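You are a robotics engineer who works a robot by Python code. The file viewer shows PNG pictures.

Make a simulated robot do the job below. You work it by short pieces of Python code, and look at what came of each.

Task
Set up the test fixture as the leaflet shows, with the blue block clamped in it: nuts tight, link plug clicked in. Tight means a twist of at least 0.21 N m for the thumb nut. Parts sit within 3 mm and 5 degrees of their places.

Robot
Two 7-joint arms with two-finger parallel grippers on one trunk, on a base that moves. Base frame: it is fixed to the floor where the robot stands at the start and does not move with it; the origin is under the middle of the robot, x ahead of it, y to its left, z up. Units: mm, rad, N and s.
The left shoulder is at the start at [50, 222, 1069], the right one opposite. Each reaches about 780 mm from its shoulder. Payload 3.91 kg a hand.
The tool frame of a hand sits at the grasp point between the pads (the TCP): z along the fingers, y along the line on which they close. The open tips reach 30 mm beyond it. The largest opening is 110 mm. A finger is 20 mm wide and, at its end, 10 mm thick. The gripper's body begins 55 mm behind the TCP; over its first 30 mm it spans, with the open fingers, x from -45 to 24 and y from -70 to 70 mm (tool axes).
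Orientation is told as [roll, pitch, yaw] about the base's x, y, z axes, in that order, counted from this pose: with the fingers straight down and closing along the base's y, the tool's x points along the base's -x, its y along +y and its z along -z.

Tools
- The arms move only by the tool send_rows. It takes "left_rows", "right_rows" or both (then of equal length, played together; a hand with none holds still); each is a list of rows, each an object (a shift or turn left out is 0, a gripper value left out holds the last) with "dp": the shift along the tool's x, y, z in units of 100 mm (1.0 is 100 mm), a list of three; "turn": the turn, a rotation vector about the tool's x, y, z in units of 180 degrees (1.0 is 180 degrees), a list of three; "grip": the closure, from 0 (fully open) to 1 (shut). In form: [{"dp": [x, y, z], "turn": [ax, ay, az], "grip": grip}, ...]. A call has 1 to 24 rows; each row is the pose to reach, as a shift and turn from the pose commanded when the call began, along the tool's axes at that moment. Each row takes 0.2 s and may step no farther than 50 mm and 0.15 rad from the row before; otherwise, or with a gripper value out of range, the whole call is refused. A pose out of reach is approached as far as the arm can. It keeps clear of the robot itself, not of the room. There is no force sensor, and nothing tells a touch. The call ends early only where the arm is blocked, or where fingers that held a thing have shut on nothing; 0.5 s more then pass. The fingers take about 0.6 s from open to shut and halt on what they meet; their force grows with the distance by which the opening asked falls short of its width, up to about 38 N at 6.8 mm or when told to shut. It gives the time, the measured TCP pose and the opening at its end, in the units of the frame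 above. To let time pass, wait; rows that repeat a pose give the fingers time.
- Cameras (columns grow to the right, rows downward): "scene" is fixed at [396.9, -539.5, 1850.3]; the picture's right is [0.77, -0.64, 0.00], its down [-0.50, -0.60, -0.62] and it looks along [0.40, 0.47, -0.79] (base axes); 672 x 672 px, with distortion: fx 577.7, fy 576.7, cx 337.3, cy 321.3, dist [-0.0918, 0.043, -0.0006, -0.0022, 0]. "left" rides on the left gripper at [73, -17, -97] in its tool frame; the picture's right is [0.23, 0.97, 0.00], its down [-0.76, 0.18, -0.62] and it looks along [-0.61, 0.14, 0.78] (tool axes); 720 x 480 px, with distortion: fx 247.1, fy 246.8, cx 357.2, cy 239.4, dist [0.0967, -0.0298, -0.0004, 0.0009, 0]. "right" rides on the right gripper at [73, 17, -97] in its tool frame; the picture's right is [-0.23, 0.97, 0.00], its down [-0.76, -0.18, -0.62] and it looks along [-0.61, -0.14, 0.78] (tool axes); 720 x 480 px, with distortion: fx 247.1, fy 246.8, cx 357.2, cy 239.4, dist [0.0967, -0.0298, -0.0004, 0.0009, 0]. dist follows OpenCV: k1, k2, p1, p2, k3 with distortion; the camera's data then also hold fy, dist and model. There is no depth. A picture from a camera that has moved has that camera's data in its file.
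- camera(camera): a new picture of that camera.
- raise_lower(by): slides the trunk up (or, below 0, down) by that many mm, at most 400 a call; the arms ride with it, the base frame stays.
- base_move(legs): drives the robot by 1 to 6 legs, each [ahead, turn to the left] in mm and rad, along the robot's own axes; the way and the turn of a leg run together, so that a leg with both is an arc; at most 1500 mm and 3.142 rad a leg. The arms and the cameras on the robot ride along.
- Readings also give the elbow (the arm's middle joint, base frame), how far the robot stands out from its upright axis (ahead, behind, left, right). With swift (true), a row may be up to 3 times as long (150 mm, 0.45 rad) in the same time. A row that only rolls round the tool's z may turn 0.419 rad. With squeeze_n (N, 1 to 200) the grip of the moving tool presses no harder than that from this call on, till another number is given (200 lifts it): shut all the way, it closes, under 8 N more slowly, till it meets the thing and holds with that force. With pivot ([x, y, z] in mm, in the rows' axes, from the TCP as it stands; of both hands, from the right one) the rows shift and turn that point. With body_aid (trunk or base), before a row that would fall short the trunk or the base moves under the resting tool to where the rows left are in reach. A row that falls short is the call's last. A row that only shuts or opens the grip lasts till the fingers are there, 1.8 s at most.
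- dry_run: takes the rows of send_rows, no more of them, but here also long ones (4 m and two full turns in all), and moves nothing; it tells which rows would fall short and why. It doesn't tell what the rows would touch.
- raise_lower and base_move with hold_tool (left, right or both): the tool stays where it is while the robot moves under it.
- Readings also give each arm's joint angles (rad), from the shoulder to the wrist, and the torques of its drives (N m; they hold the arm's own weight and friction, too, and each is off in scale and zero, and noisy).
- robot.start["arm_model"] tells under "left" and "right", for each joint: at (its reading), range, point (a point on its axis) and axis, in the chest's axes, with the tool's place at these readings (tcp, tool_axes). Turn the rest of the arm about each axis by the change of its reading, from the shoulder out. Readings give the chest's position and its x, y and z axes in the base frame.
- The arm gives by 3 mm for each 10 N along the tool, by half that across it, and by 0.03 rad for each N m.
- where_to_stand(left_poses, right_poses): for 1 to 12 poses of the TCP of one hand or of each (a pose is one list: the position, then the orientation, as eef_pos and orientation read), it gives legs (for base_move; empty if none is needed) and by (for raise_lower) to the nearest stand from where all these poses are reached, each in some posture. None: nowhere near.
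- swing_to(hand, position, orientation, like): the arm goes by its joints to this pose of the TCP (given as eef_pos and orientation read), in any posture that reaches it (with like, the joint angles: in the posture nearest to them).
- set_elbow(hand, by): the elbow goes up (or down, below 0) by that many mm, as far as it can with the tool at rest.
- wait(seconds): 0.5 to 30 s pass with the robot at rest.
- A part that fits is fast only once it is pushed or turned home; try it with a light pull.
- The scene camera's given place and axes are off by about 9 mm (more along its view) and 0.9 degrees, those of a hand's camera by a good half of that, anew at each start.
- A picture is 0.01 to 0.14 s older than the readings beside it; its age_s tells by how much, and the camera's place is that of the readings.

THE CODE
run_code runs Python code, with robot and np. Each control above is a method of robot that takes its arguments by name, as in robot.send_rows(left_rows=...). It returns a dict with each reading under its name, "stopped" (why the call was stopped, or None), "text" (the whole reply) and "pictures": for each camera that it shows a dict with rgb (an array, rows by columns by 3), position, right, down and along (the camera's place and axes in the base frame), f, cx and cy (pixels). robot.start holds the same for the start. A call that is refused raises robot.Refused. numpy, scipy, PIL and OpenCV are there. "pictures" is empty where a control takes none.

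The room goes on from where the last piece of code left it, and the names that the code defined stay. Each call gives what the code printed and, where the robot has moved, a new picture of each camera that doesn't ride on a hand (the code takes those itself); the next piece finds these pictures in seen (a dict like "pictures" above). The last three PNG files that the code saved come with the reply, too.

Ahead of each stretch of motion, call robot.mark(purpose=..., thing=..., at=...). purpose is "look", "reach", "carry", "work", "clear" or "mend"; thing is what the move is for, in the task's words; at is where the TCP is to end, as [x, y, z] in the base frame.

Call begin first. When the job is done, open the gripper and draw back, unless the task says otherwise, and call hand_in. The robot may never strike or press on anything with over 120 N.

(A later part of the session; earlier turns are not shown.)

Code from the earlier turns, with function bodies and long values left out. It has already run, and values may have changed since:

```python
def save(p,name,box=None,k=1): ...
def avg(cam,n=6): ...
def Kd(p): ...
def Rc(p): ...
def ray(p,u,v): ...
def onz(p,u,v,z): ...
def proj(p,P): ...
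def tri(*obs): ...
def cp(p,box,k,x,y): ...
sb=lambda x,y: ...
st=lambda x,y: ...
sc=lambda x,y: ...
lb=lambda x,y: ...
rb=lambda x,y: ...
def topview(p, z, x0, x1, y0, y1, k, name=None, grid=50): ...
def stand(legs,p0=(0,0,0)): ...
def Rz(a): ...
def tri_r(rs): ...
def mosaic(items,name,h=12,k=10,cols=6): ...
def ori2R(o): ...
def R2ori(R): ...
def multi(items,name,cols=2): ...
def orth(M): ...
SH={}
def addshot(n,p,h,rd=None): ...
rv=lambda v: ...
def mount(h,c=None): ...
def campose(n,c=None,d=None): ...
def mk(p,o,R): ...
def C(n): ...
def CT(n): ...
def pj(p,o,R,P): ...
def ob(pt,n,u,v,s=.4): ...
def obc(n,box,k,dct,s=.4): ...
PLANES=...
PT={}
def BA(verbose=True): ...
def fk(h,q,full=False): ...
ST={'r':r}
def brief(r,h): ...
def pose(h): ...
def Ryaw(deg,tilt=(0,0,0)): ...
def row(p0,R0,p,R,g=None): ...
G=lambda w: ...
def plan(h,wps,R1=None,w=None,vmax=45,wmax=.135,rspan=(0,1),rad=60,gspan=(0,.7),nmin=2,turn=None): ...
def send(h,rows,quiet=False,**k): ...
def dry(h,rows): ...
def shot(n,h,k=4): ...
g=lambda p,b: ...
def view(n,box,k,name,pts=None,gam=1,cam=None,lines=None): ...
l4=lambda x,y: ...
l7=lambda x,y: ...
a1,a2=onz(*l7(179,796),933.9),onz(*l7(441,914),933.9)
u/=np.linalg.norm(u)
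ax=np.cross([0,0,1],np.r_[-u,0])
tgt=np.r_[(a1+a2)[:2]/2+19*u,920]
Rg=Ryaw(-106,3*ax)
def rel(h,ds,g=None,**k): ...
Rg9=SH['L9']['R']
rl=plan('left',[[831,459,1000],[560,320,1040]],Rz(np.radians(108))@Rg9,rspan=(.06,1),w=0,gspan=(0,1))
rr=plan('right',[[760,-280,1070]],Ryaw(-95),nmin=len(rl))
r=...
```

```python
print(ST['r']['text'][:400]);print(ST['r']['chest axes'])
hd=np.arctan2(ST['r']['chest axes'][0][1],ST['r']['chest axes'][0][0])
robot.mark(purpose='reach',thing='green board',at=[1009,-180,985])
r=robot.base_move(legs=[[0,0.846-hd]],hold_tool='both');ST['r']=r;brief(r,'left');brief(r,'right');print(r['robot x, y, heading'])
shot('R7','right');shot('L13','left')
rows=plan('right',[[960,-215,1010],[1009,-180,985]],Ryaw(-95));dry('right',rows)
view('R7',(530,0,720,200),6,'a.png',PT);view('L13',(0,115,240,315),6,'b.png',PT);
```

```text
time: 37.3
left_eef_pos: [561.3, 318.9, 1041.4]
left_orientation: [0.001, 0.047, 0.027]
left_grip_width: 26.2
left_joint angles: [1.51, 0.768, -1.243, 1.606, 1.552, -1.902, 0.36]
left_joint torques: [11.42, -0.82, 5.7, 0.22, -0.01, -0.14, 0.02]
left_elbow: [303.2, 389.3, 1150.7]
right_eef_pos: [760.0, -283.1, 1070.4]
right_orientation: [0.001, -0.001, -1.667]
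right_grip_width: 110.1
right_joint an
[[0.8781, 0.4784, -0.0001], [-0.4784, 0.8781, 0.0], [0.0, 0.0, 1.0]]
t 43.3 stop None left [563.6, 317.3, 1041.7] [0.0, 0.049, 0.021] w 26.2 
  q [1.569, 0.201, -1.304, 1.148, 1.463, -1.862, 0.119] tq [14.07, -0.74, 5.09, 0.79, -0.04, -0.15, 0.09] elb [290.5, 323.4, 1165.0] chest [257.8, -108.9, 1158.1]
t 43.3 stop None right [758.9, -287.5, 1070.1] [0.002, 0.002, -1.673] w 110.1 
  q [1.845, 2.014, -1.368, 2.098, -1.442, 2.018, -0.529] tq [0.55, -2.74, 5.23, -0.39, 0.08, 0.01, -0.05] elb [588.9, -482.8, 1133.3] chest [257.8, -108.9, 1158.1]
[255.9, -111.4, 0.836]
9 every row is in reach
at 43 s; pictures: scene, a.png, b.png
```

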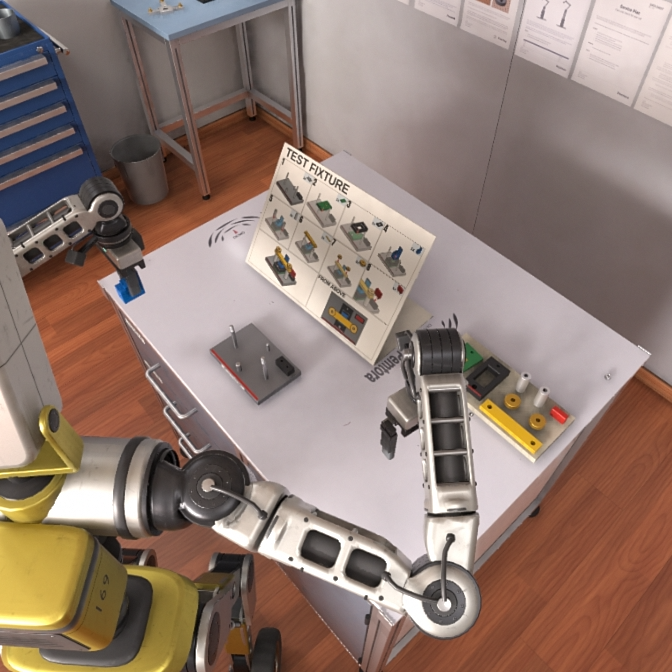

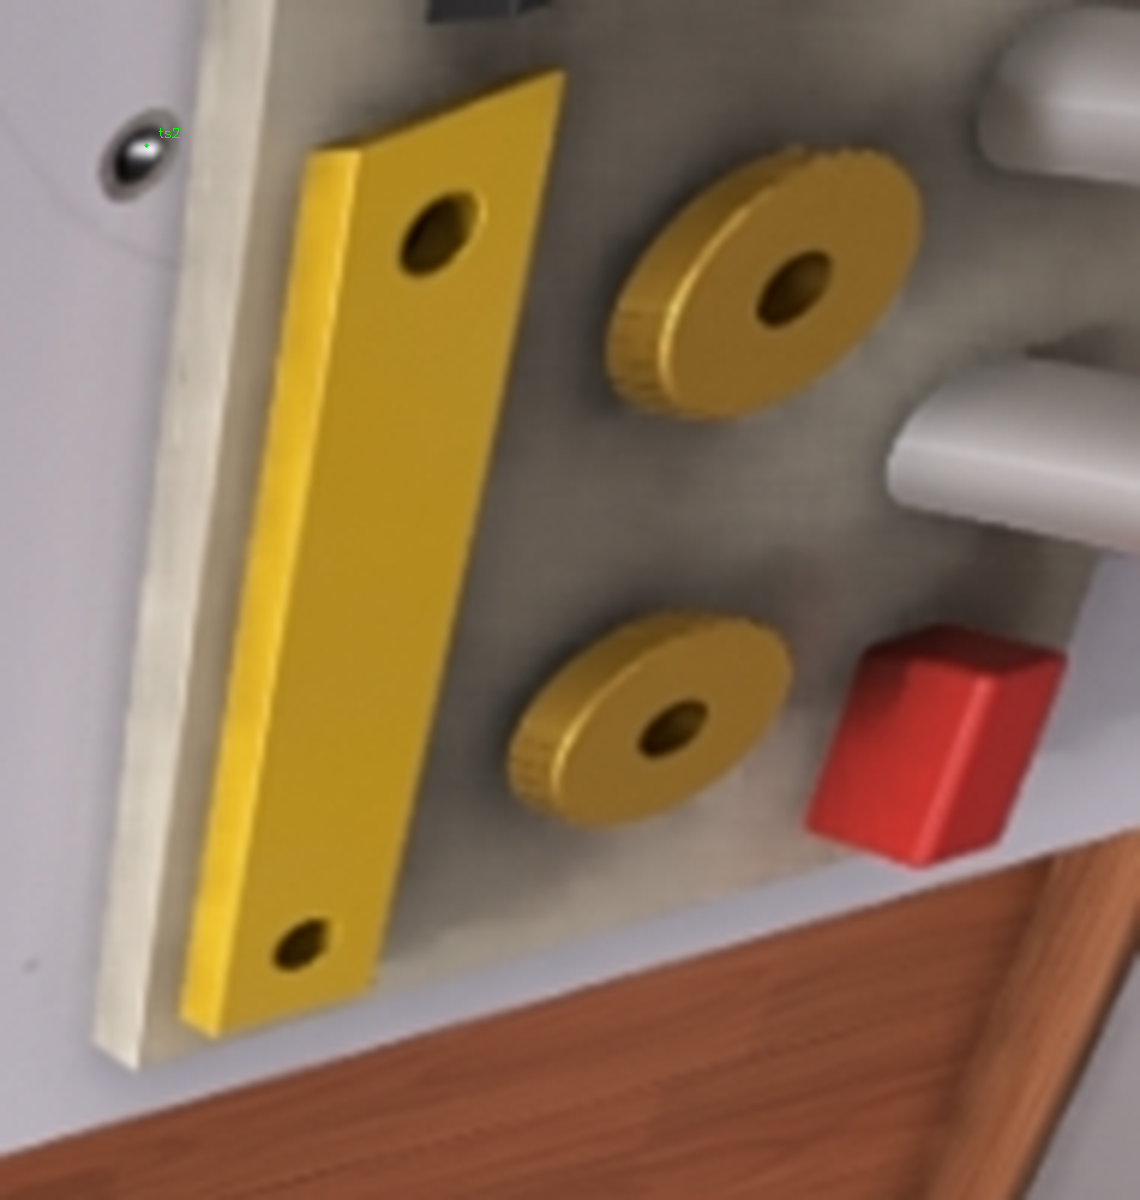

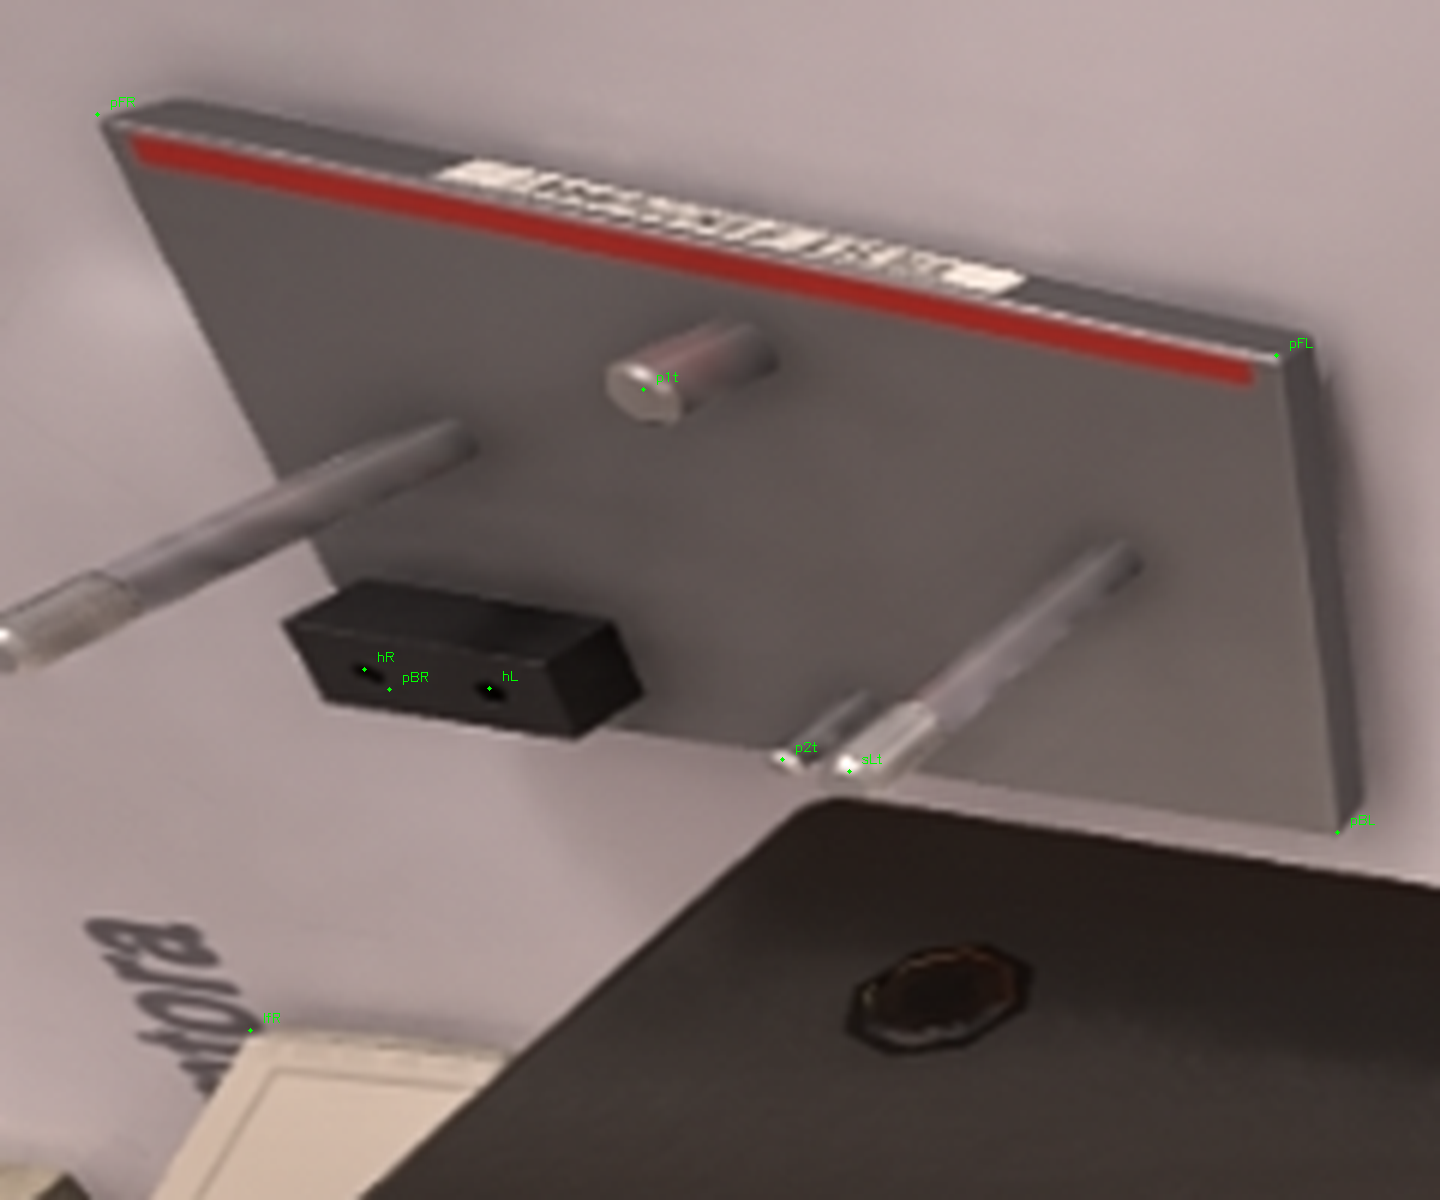

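```python
send('right',rows);shot('R8','right')
view('R8',(0,0,720,480),1.5,'a.png',PT);view('R8',(230,50,510,330),5,'b.png',PT,.8);
```

```text
t 45.5 stop None right [1009.3, -179.3, 985.6] [-0.003, 0.001, -1.654] w 110.1 
  q [1.524, 1.148, -1.415, 0.782, -1.662, 1.639, -1.018] tq [9.68, 1.19, 4.45, 0.39, 0.03, -0.09, -0.01] elb [743.1, -291.8, 1160.3] chest [256.6, -107.6, 1161.4]
at 46 s; pictures: scene, a.png, b.png
```

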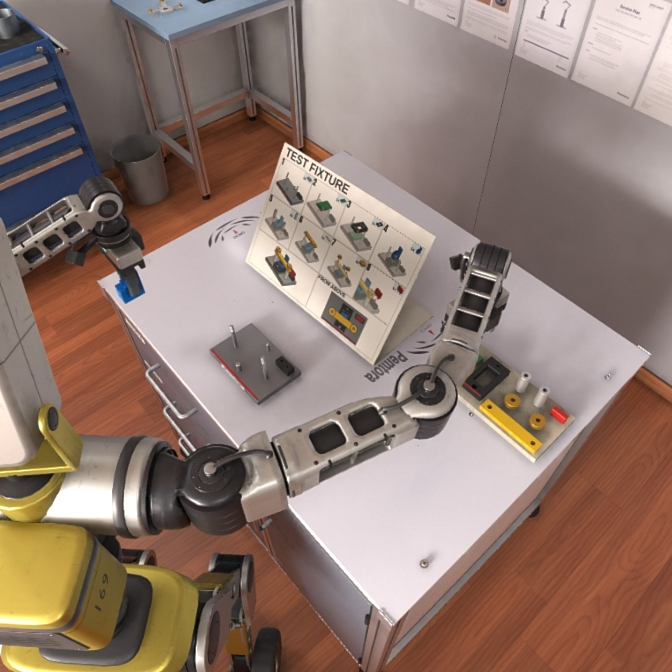

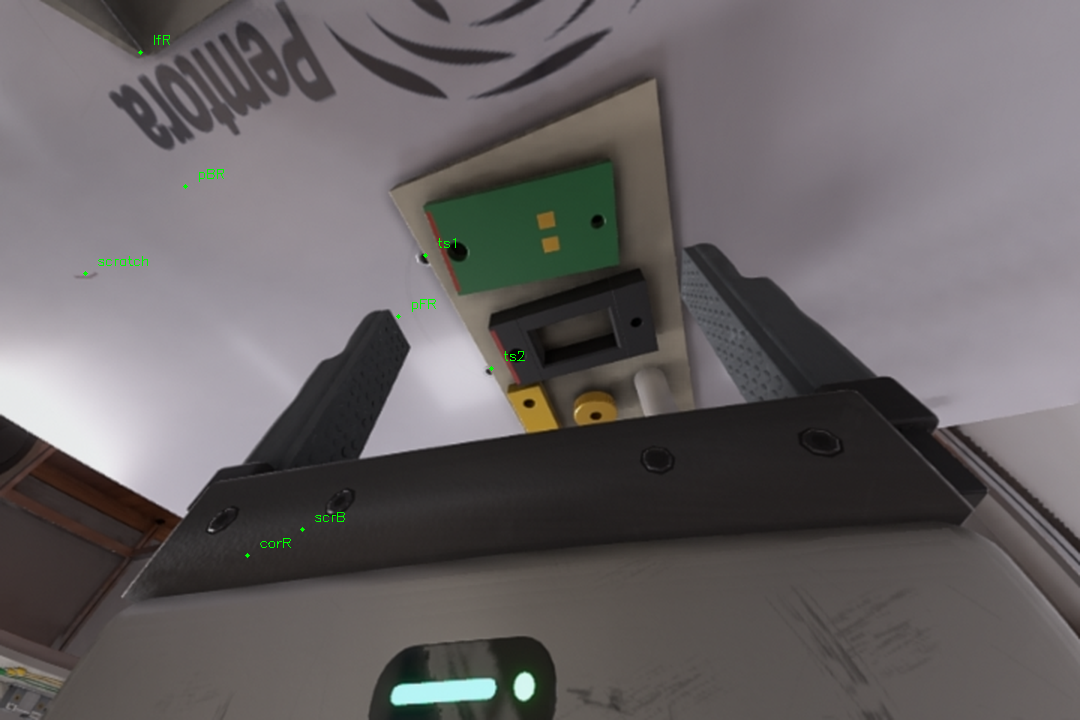

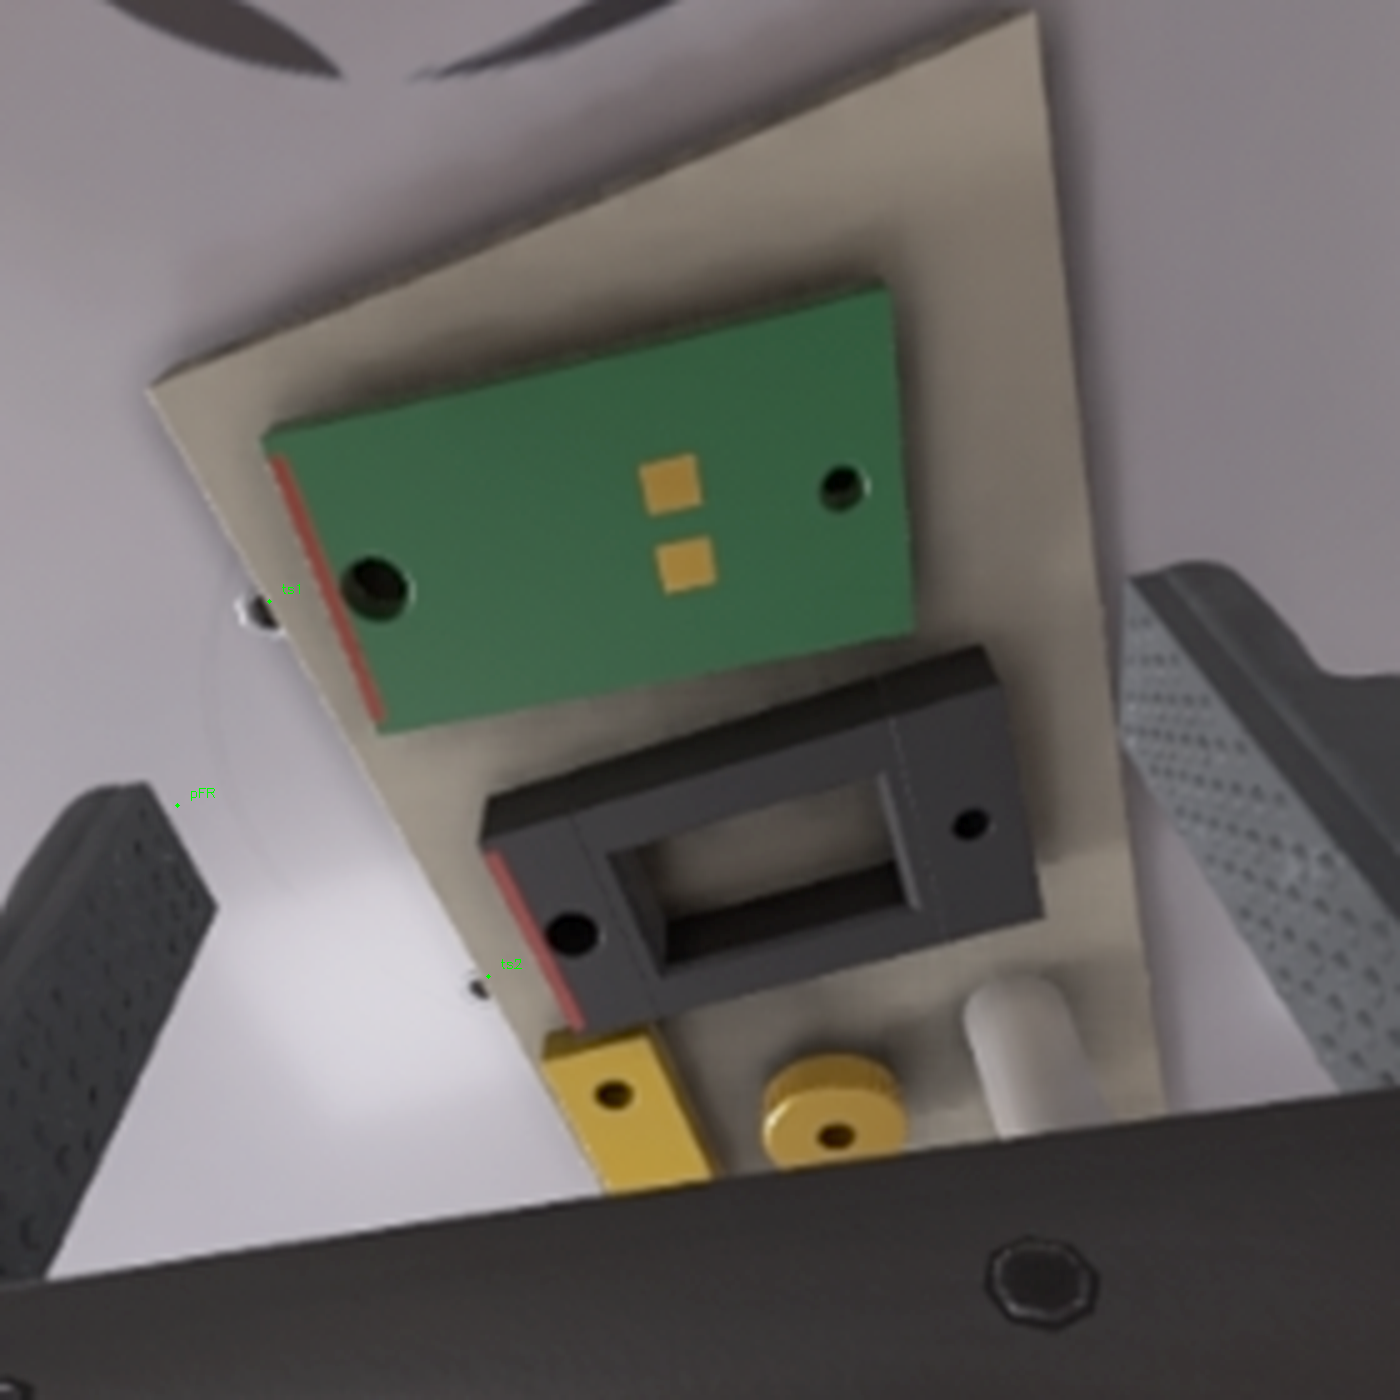

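```python
obc('S',(415,325),7,dict(tFL=(66,290),tBL=(360,52),tFR=(838,938),gFL=(133,268),gBL=(367,120),gH1=(208,309),gH2=(398,190),gP1=(323,215),gP2=(351,243),kBL=(537,218),kBR=(667,323),kH1=(415,430),kH2=(582,287),yH1=(521,573),yH2=(825,826),yBL=(512,517),yBR=(893,836),n1=(685,524),n2=(861,666),s1=(776,353),s2=(909,456),rBL=(985,564),rBR=(1075,636)))
obc('R8',(230,50),5,dict(tFL=(147,392),tBL=(1036,12),gFL=(262,441),gBL=(888,290),gBR=(916,630),gFR=(380,737),gH1=(378,589),gH2=(844,488),gP1=(671,484),gP2=(686,565),kFL=(479,845),kBL=(998,682),kBR=(1044,915),kH1=(574,934),kH2=(971,824),yH1=(614,1094),yBL=(649,1034),n1=(836,1136)))
obc('R7',(530,0),6,dict(ts2=(140,155),yH1=(443,232),yH2=(303,944),yBL=(566,70),yFL=(358,149),yFR=(215,1038),yBR=(376,986),n1=(795,288),n2=(674,728),tFR=(137,1071),rFL=(985,680),rBL=(1068,655),rFR=(920,869),rBR=(999,843)))
obc('L13',(0,115),6,dict(pFR=(97,119),pFL=(1280,361),pBL=(1339,836),p1t=(644,394),p2t=(787,763),hR=(367,672),hL=(490,690),sLt=(846,773),lfR=(250,1034)))
PLANES.update(tray=['tFL','tBL','tFR'],g=['gFL','gBL','gH1','gH2','gBR','gFR'],k=['kFL','kBL','kBR','kH1','kH2'],y=['yH1','yH2','yBL','yBR','yFL','yFR'],n=['n1','n2'],r=['rBL','rBR','rFL','rFR'],p=['p1t','p2t'])
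BA()
def show(*pre):
    for k in PT:
        if k.startswith(pre): print(k,PT[k],end='; ')
    print()
show('t','g','k','y','n','r','p','sL','sR','h')
view('L2',(220,195,380,280),8,'a.png',PT);view('R3',(530,90,720,260),7,'b.png',PT);
```

```text
finger left [-10, -55, 30] [-0.    0.98]
 finger left [-10, 55, 30] [-0.36  1.05]
 finger right [-10, -55, 30] [0.47 0.84]
 finger left [10, -30, 30] [ 0.85 -0.21]
 finger left [-10, 30, 30] [-0.89 -0.31]
rms 0.49047165423031464
scene [ -4.5   -0.58   1.09 -13.79   7.06   0.03]
left [-3.99  1.78 -0.1  -7.03  6.99  3.17]
right [-2.6   1.26  0.53 -1.45  0.92  9.3 ]
pFL [633.22 179.49 883.49]; pBL [742.48 183.   883.46]; pFR [638.77  10.65 883.45]; pBR [747.32  14.   883.47]; sLt [679.92 148.55 954.57]; sRt [683.83  44.51 954.53]; p1t [653.56  95.87 905.03]; p2t [727.26  98.48 905.03]; hL [726.63  49.51 900.32]; hR [727.33  30.49 900.3 ]; tri [881.93 464.29 868.93]; tri2 [1030.06  -76.39  868.95]; ts1 [ 942.59 -176.87  869.03]; ts2 [ 946.17 -270.58  867.51]; tFL [ 947.68 -137.66  884.79]; tBL [1076.74 -132.9   884.82]; tFR [ 956.24 -415.    884.83]; gFL [ 963.19 -147.14  891.84]; gBL [1053.89 -155.11  891.87]; gH1 [ 969.71 -172.04  891.85]; gH2 [1043.19 -178.68  891.86]; gP1 [1018.8  -170.22  892.2 ]; gP2 [1017.59 -182.5   892.47]; kBL [1060.24 -213.28  899.46]; kBR [1062.14 -262.26  899.46]; kH1 [ 978.88 -240.83  899.5 ]; kH2 [1052.48 -238.58  899.47]; yH1 [ 971.23 -288.62  893.27]; yH2 [ 974.1  -392.61  893.21]; yBL [ 982.74 -274.95  893.17]; yBR [ 987.14 -405.51  893.19]; n1 [1014.02 -309.4   898.72]; n2 [1016.13 -369.28  898.7 ]; rBL [1063.89 -372.82  904.3 ]; rBR [1065.12 -402.77  904.31];
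at 46 s; pictures: a.png, b.png
```

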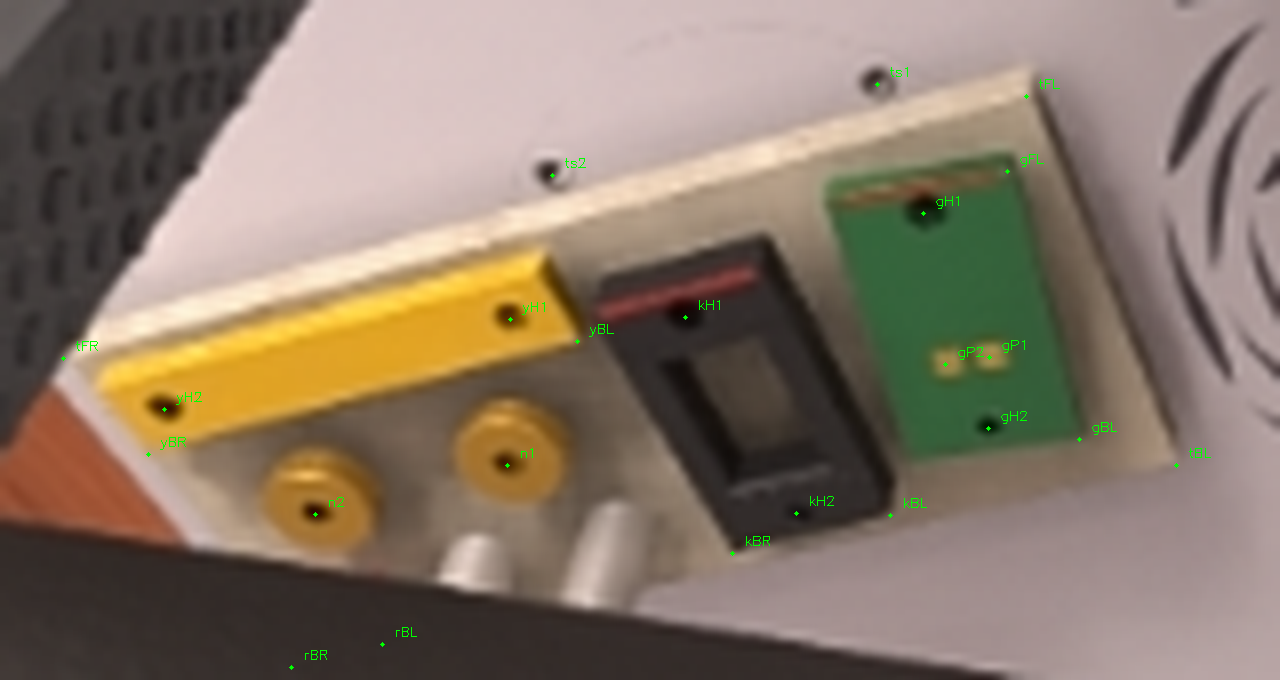

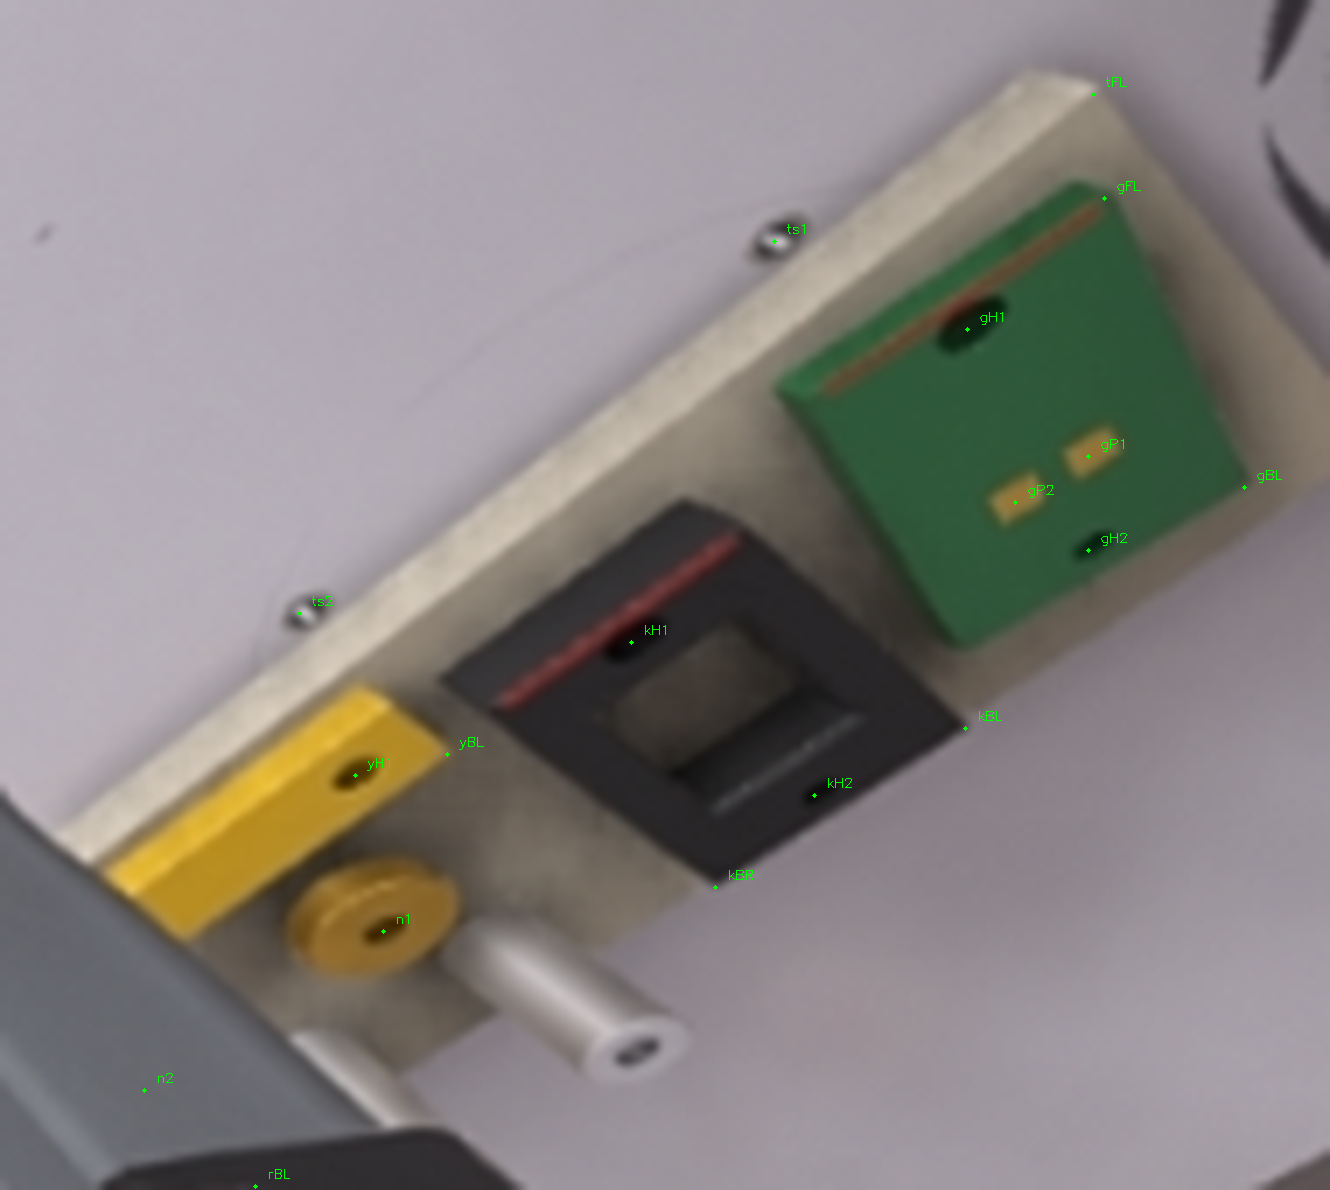

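```python
obc('L2',(220,195),8,dict(gH1=(925,212),gH2=(989,425),kH1=(685,315),yH1=(511,316),yH2=(165,407),n1=(508,461),n2=(317,511),yBL=(580,339),tBL=(1178,464)))
obc('R3',(530,90),7,dict(gH1=(972,324),gH2=(1093,546),gP1=(1092,452),gP2=(1018,499),ts1=(780,238),ts2=(305,612),yH1=(357,772),n1=(385,929),s1=(637,1051),kBL=(970,726),kBR=(717,885),tFL=(1099,88),yBL=(452,751)))
BA(False);show('t','g','k','s1')
gc=(PT['gH1']+PT['gH2'])/2;gy=np.degrees(np.arctan2(*(PT['gH2']-PT['gH1'])[1::-1]));print(gc,gy)
robot.mark(purpose='reach',thing='green board',at=[gc[0],gc[1],916])
send('right',plan('right',[[gc[0],gc[1],950],[gc[0],gc[1],917]],Ryaw(gy-90),vmax=18));shot('R9','right')
view('R9',(200,90,500,350),4.5,'a.png',PT,.8);
```

```text
rms 0.47979534084941683
scene [ -4.25  -1.11   0.47 -14.19   7.48  -0.31]
left [-3.9   1.78 -0.15 -6.58  7.09  3.16]
right [-2.55  1.34  0.61 -0.97  1.28  9.24]
tri [881.99 464.23 868.99]; tri2 [1030.09  -76.5   869.02]; ts1 [ 942.46 -176.9   869.29]; ts2 [ 945.77 -270.5   868.08]; tFL [ 947.59 -137.4   884.51]; tBL [1076.8  -132.72  884.54]; tFR [ 956.15 -414.98  884.56]; gFL [ 963.1  -146.97  891.44]; gBL [1053.94 -154.97  891.46]; gH1 [ 969.62 -171.85  891.45]; gH2 [1043.18 -178.56  891.45]; gP1 [1018.78 -170.13  891.71]; gP2 [1017.57 -182.52  891.87]; kBL [1060.3  -213.2   899.12]; kBR [1062.13 -262.4   899.08]; kH1 [ 978.77 -240.86  899.14]; kH2 [1052.49 -238.56  899.11]; s1 [1055.61 -298.    929.75]; 
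[1006.4  -175.21  891.45] -5.215073148099758
t 47.1 stop None right [1008.3, -175.2, 916.4] [0.0, 0.004, -1.665] w 110.1 
  q [1.354, 1.141, -1.421, 0.787, -1.599, 1.473, -0.995] tq [9.41, 3.34, 4.32, 0.15, 0.12, -0.07, 0.02] elb [744.5, -292.2, 1133.0] chest [256.5, -107.7, 1161.4]
at 47 s; pictures: scene, a.png
```

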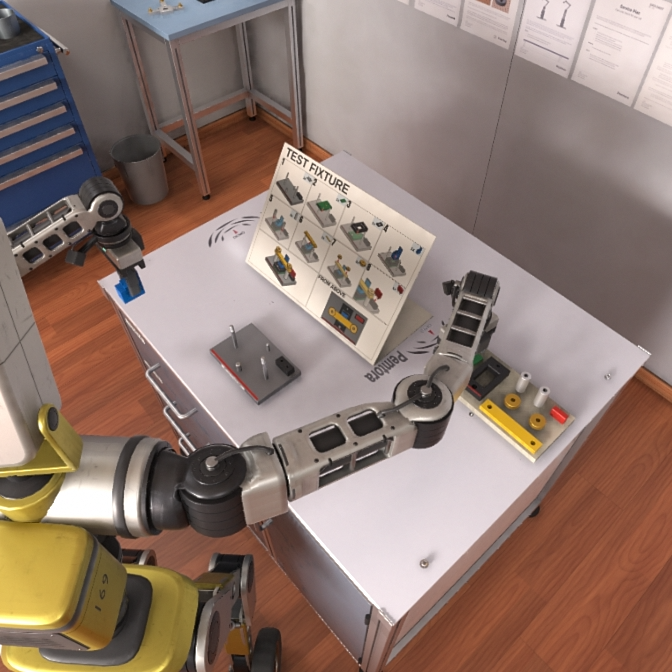

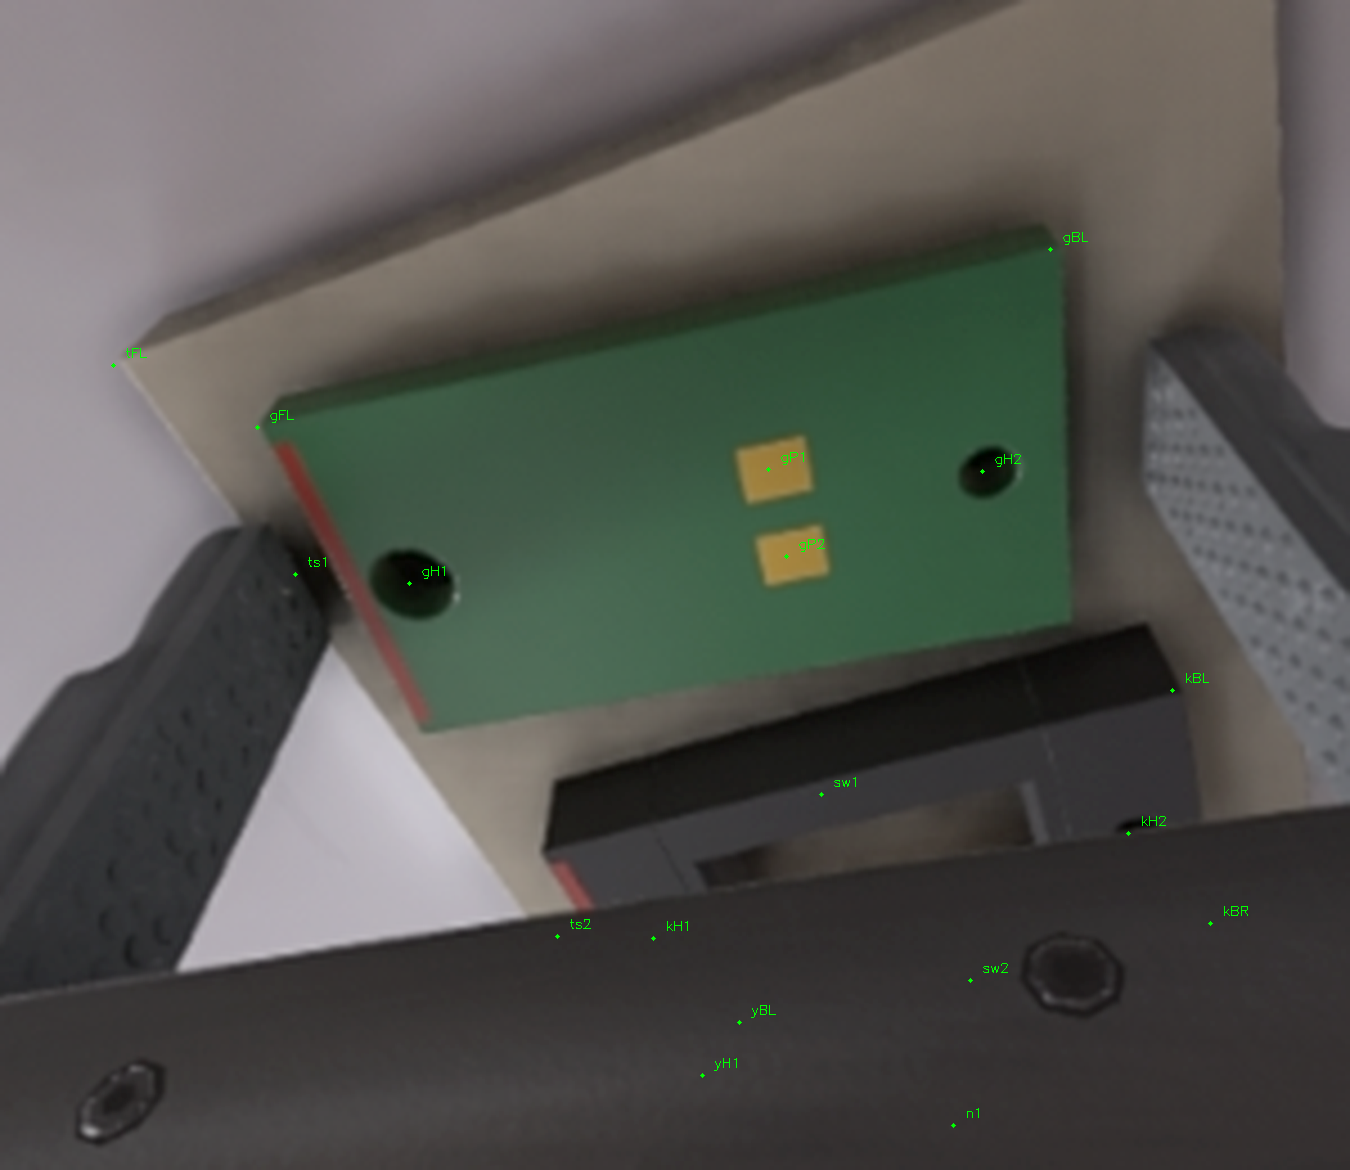

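```python
obc('R9',(200,90),4.5,dict(tFL=(117,363),gFL=(258,426),gBL=(1060,247),gBR=(1072,622),gFR=(424,734),gH1=(414,583),gH2=(991,472),gP1=(774,469),gP2=(792,555),kFL=(543,854),kBL=(1179,691)))
def grip(h,d=(0,0,0),g=1,**k):
    _,R0=pose(h);dp=(R0.T@np.array(d,float)/100).tolist()
    return send(h,([dict(dp=dp)] if np.any(d) else [])+[dict(dp=dp,grip=g)],**k)
grip('right',(-1.2,0,-.8));shot('R10','right')
robot.mark(purpose='carry',thing='green board',at=[690.4,97.2,915])
rel('right',[[0,0,4],[0,0,14],[-3,-3,30]],g=1);shot('R11','right')
multi([(SH['R10']['p'],(220,110,490,300),3),(SH['R11']['p'],(220,110,490,300),3)],'a.png')
BA(False);show('g','k','tF')
```

```text
t 48.2 stop None right [1006.6, -176.1, 916.1] [0.006, -0.001, -1.664] w 91.6 
  q [1.353, 1.152, -1.421, 0.813, -1.604, 1.47, -0.981] tq [9.5, 3.37, 4.63, -0.09, -0.05, -0.05, -0.04] elb [744.6, -293.3, 1133.2] chest [256.5, -107.7, 1161.4]
t 49.2 stop None right [1003.4, -178.5, 946.1] [0.006, -0.002, -1.667] w 91.6 
  q [1.414, 1.189, -1.408, 0.871, -1.63, 1.541, -0.96] tq [9.45, 1.74, 5.1, -0.26, 0.1, 0.0, -0.04] elb [740.3, -301.1, 1145.2] chest [256.5, -107.7, 1161.4]
rms 0.4725579238445735
scene [ -4.44  -1.05   0.69 -14.22   7.27  -0.14]
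left [-3.85  1.76 -0.16 -6.35  7.01  3.22]
right [-2.55  1.28  0.66 -0.89  1.04  9.11]
tFL [ 947.82 -137.33  884.44]; tFR [ 956.37 -415.06  884.5 ]; gFL [ 963.14 -146.8   891.51]; gBL [1054.27 -154.94  891.53]; gH1 [ 969.84 -171.83  891.51]; gH2 [1043.51 -178.64  891.52]; gP1 [1019.01 -170.11  891.74]; gP2 [1017.83 -182.49  891.83]; kBL [1060.49 -213.23  899.17]; kBR [1062.35 -262.41  899.13]; kH1 [ 978.97 -240.84  899.19]; kH2 [1052.71 -238.55  899.16]; gBR [1050.11 -204.15  891.52]; gFR [ 958.94 -195.87  891.51]; kFL [ 969.46 -217.12  899.16];
at 49 s; pictures: scene, a.png
```

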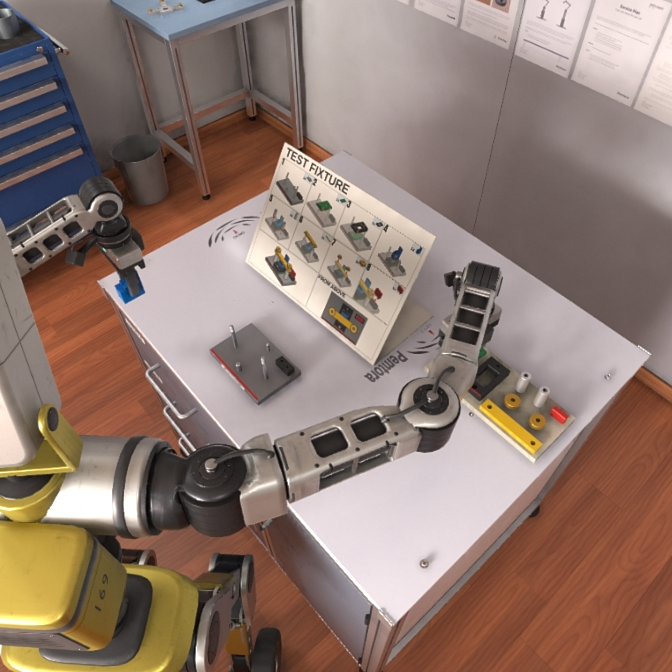

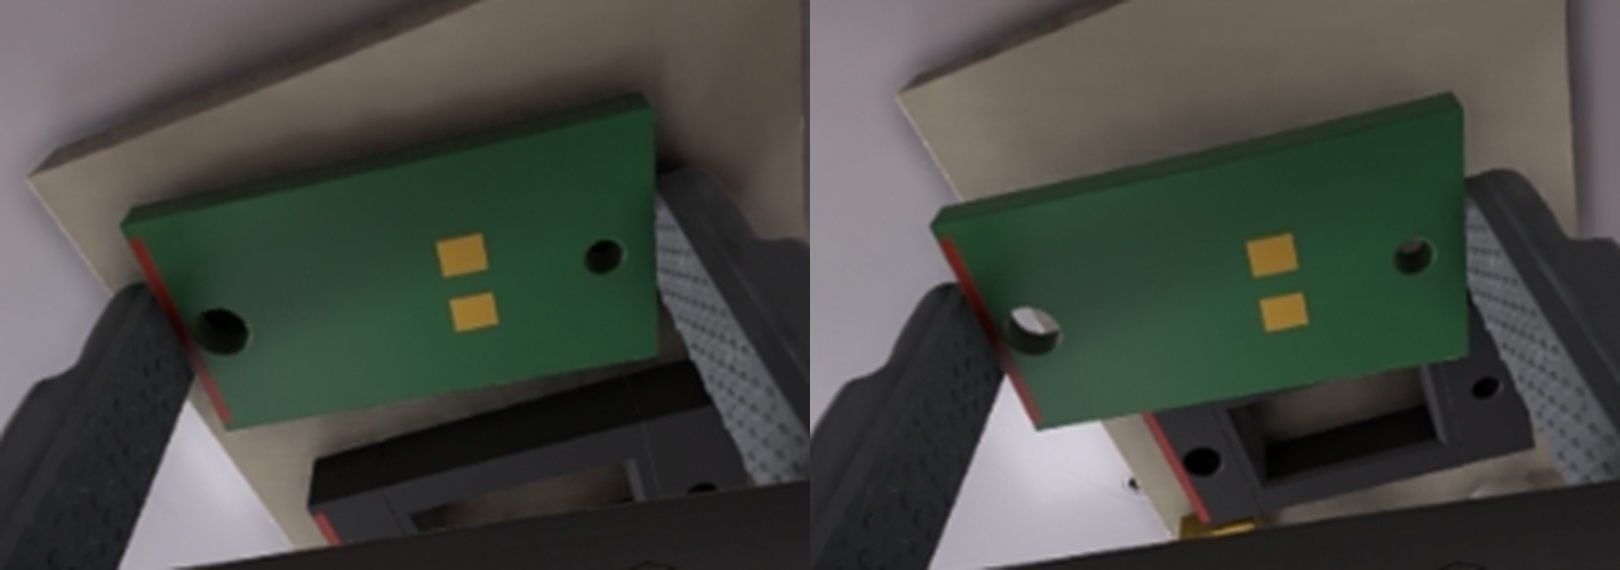

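```python
py=np.degrees(np.arctan2(*(PT['p2t']-PT['p1t'])[1::-1]));pc=(PT['p1t']+PT['p2t'])/2;print(py,pc)
Rp=Rz(np.radians(py-gy))@SH['R10']['R']
rows=plan('right',[[950,-205,1005],[770,-170,1020],[691,55,1005]],Rp,w=0,gspan=(0,1),rad=110);dry('right',rows)
send('right',rows);shot('R12','right');shot('L14','left')
view('R12',(0,0,720,480),1.5,'a.png',PT);view('R12',(200,0,440,170),6,'b.png',PT,.8);
```

```text
2.020700801372566 [690.5   97.11 905.09]
13 every row is in reach
t 52.4 stop None right [692.9, 54.5, 1005.1] [0.003, 0.002, -1.538] w 91.6 
  q [1.506, 0.923, -1.37, 1.948, -1.555, 1.721, 0.258] tq [9.96, 0.37, 6.33, 0.03, -0.11, -0.08, 0.04] elb [750.9, -226.7, 1152.6] chest [256.9, -108.8, 1158.1]
at 52 s; pictures: scene, a.png, b.png
```

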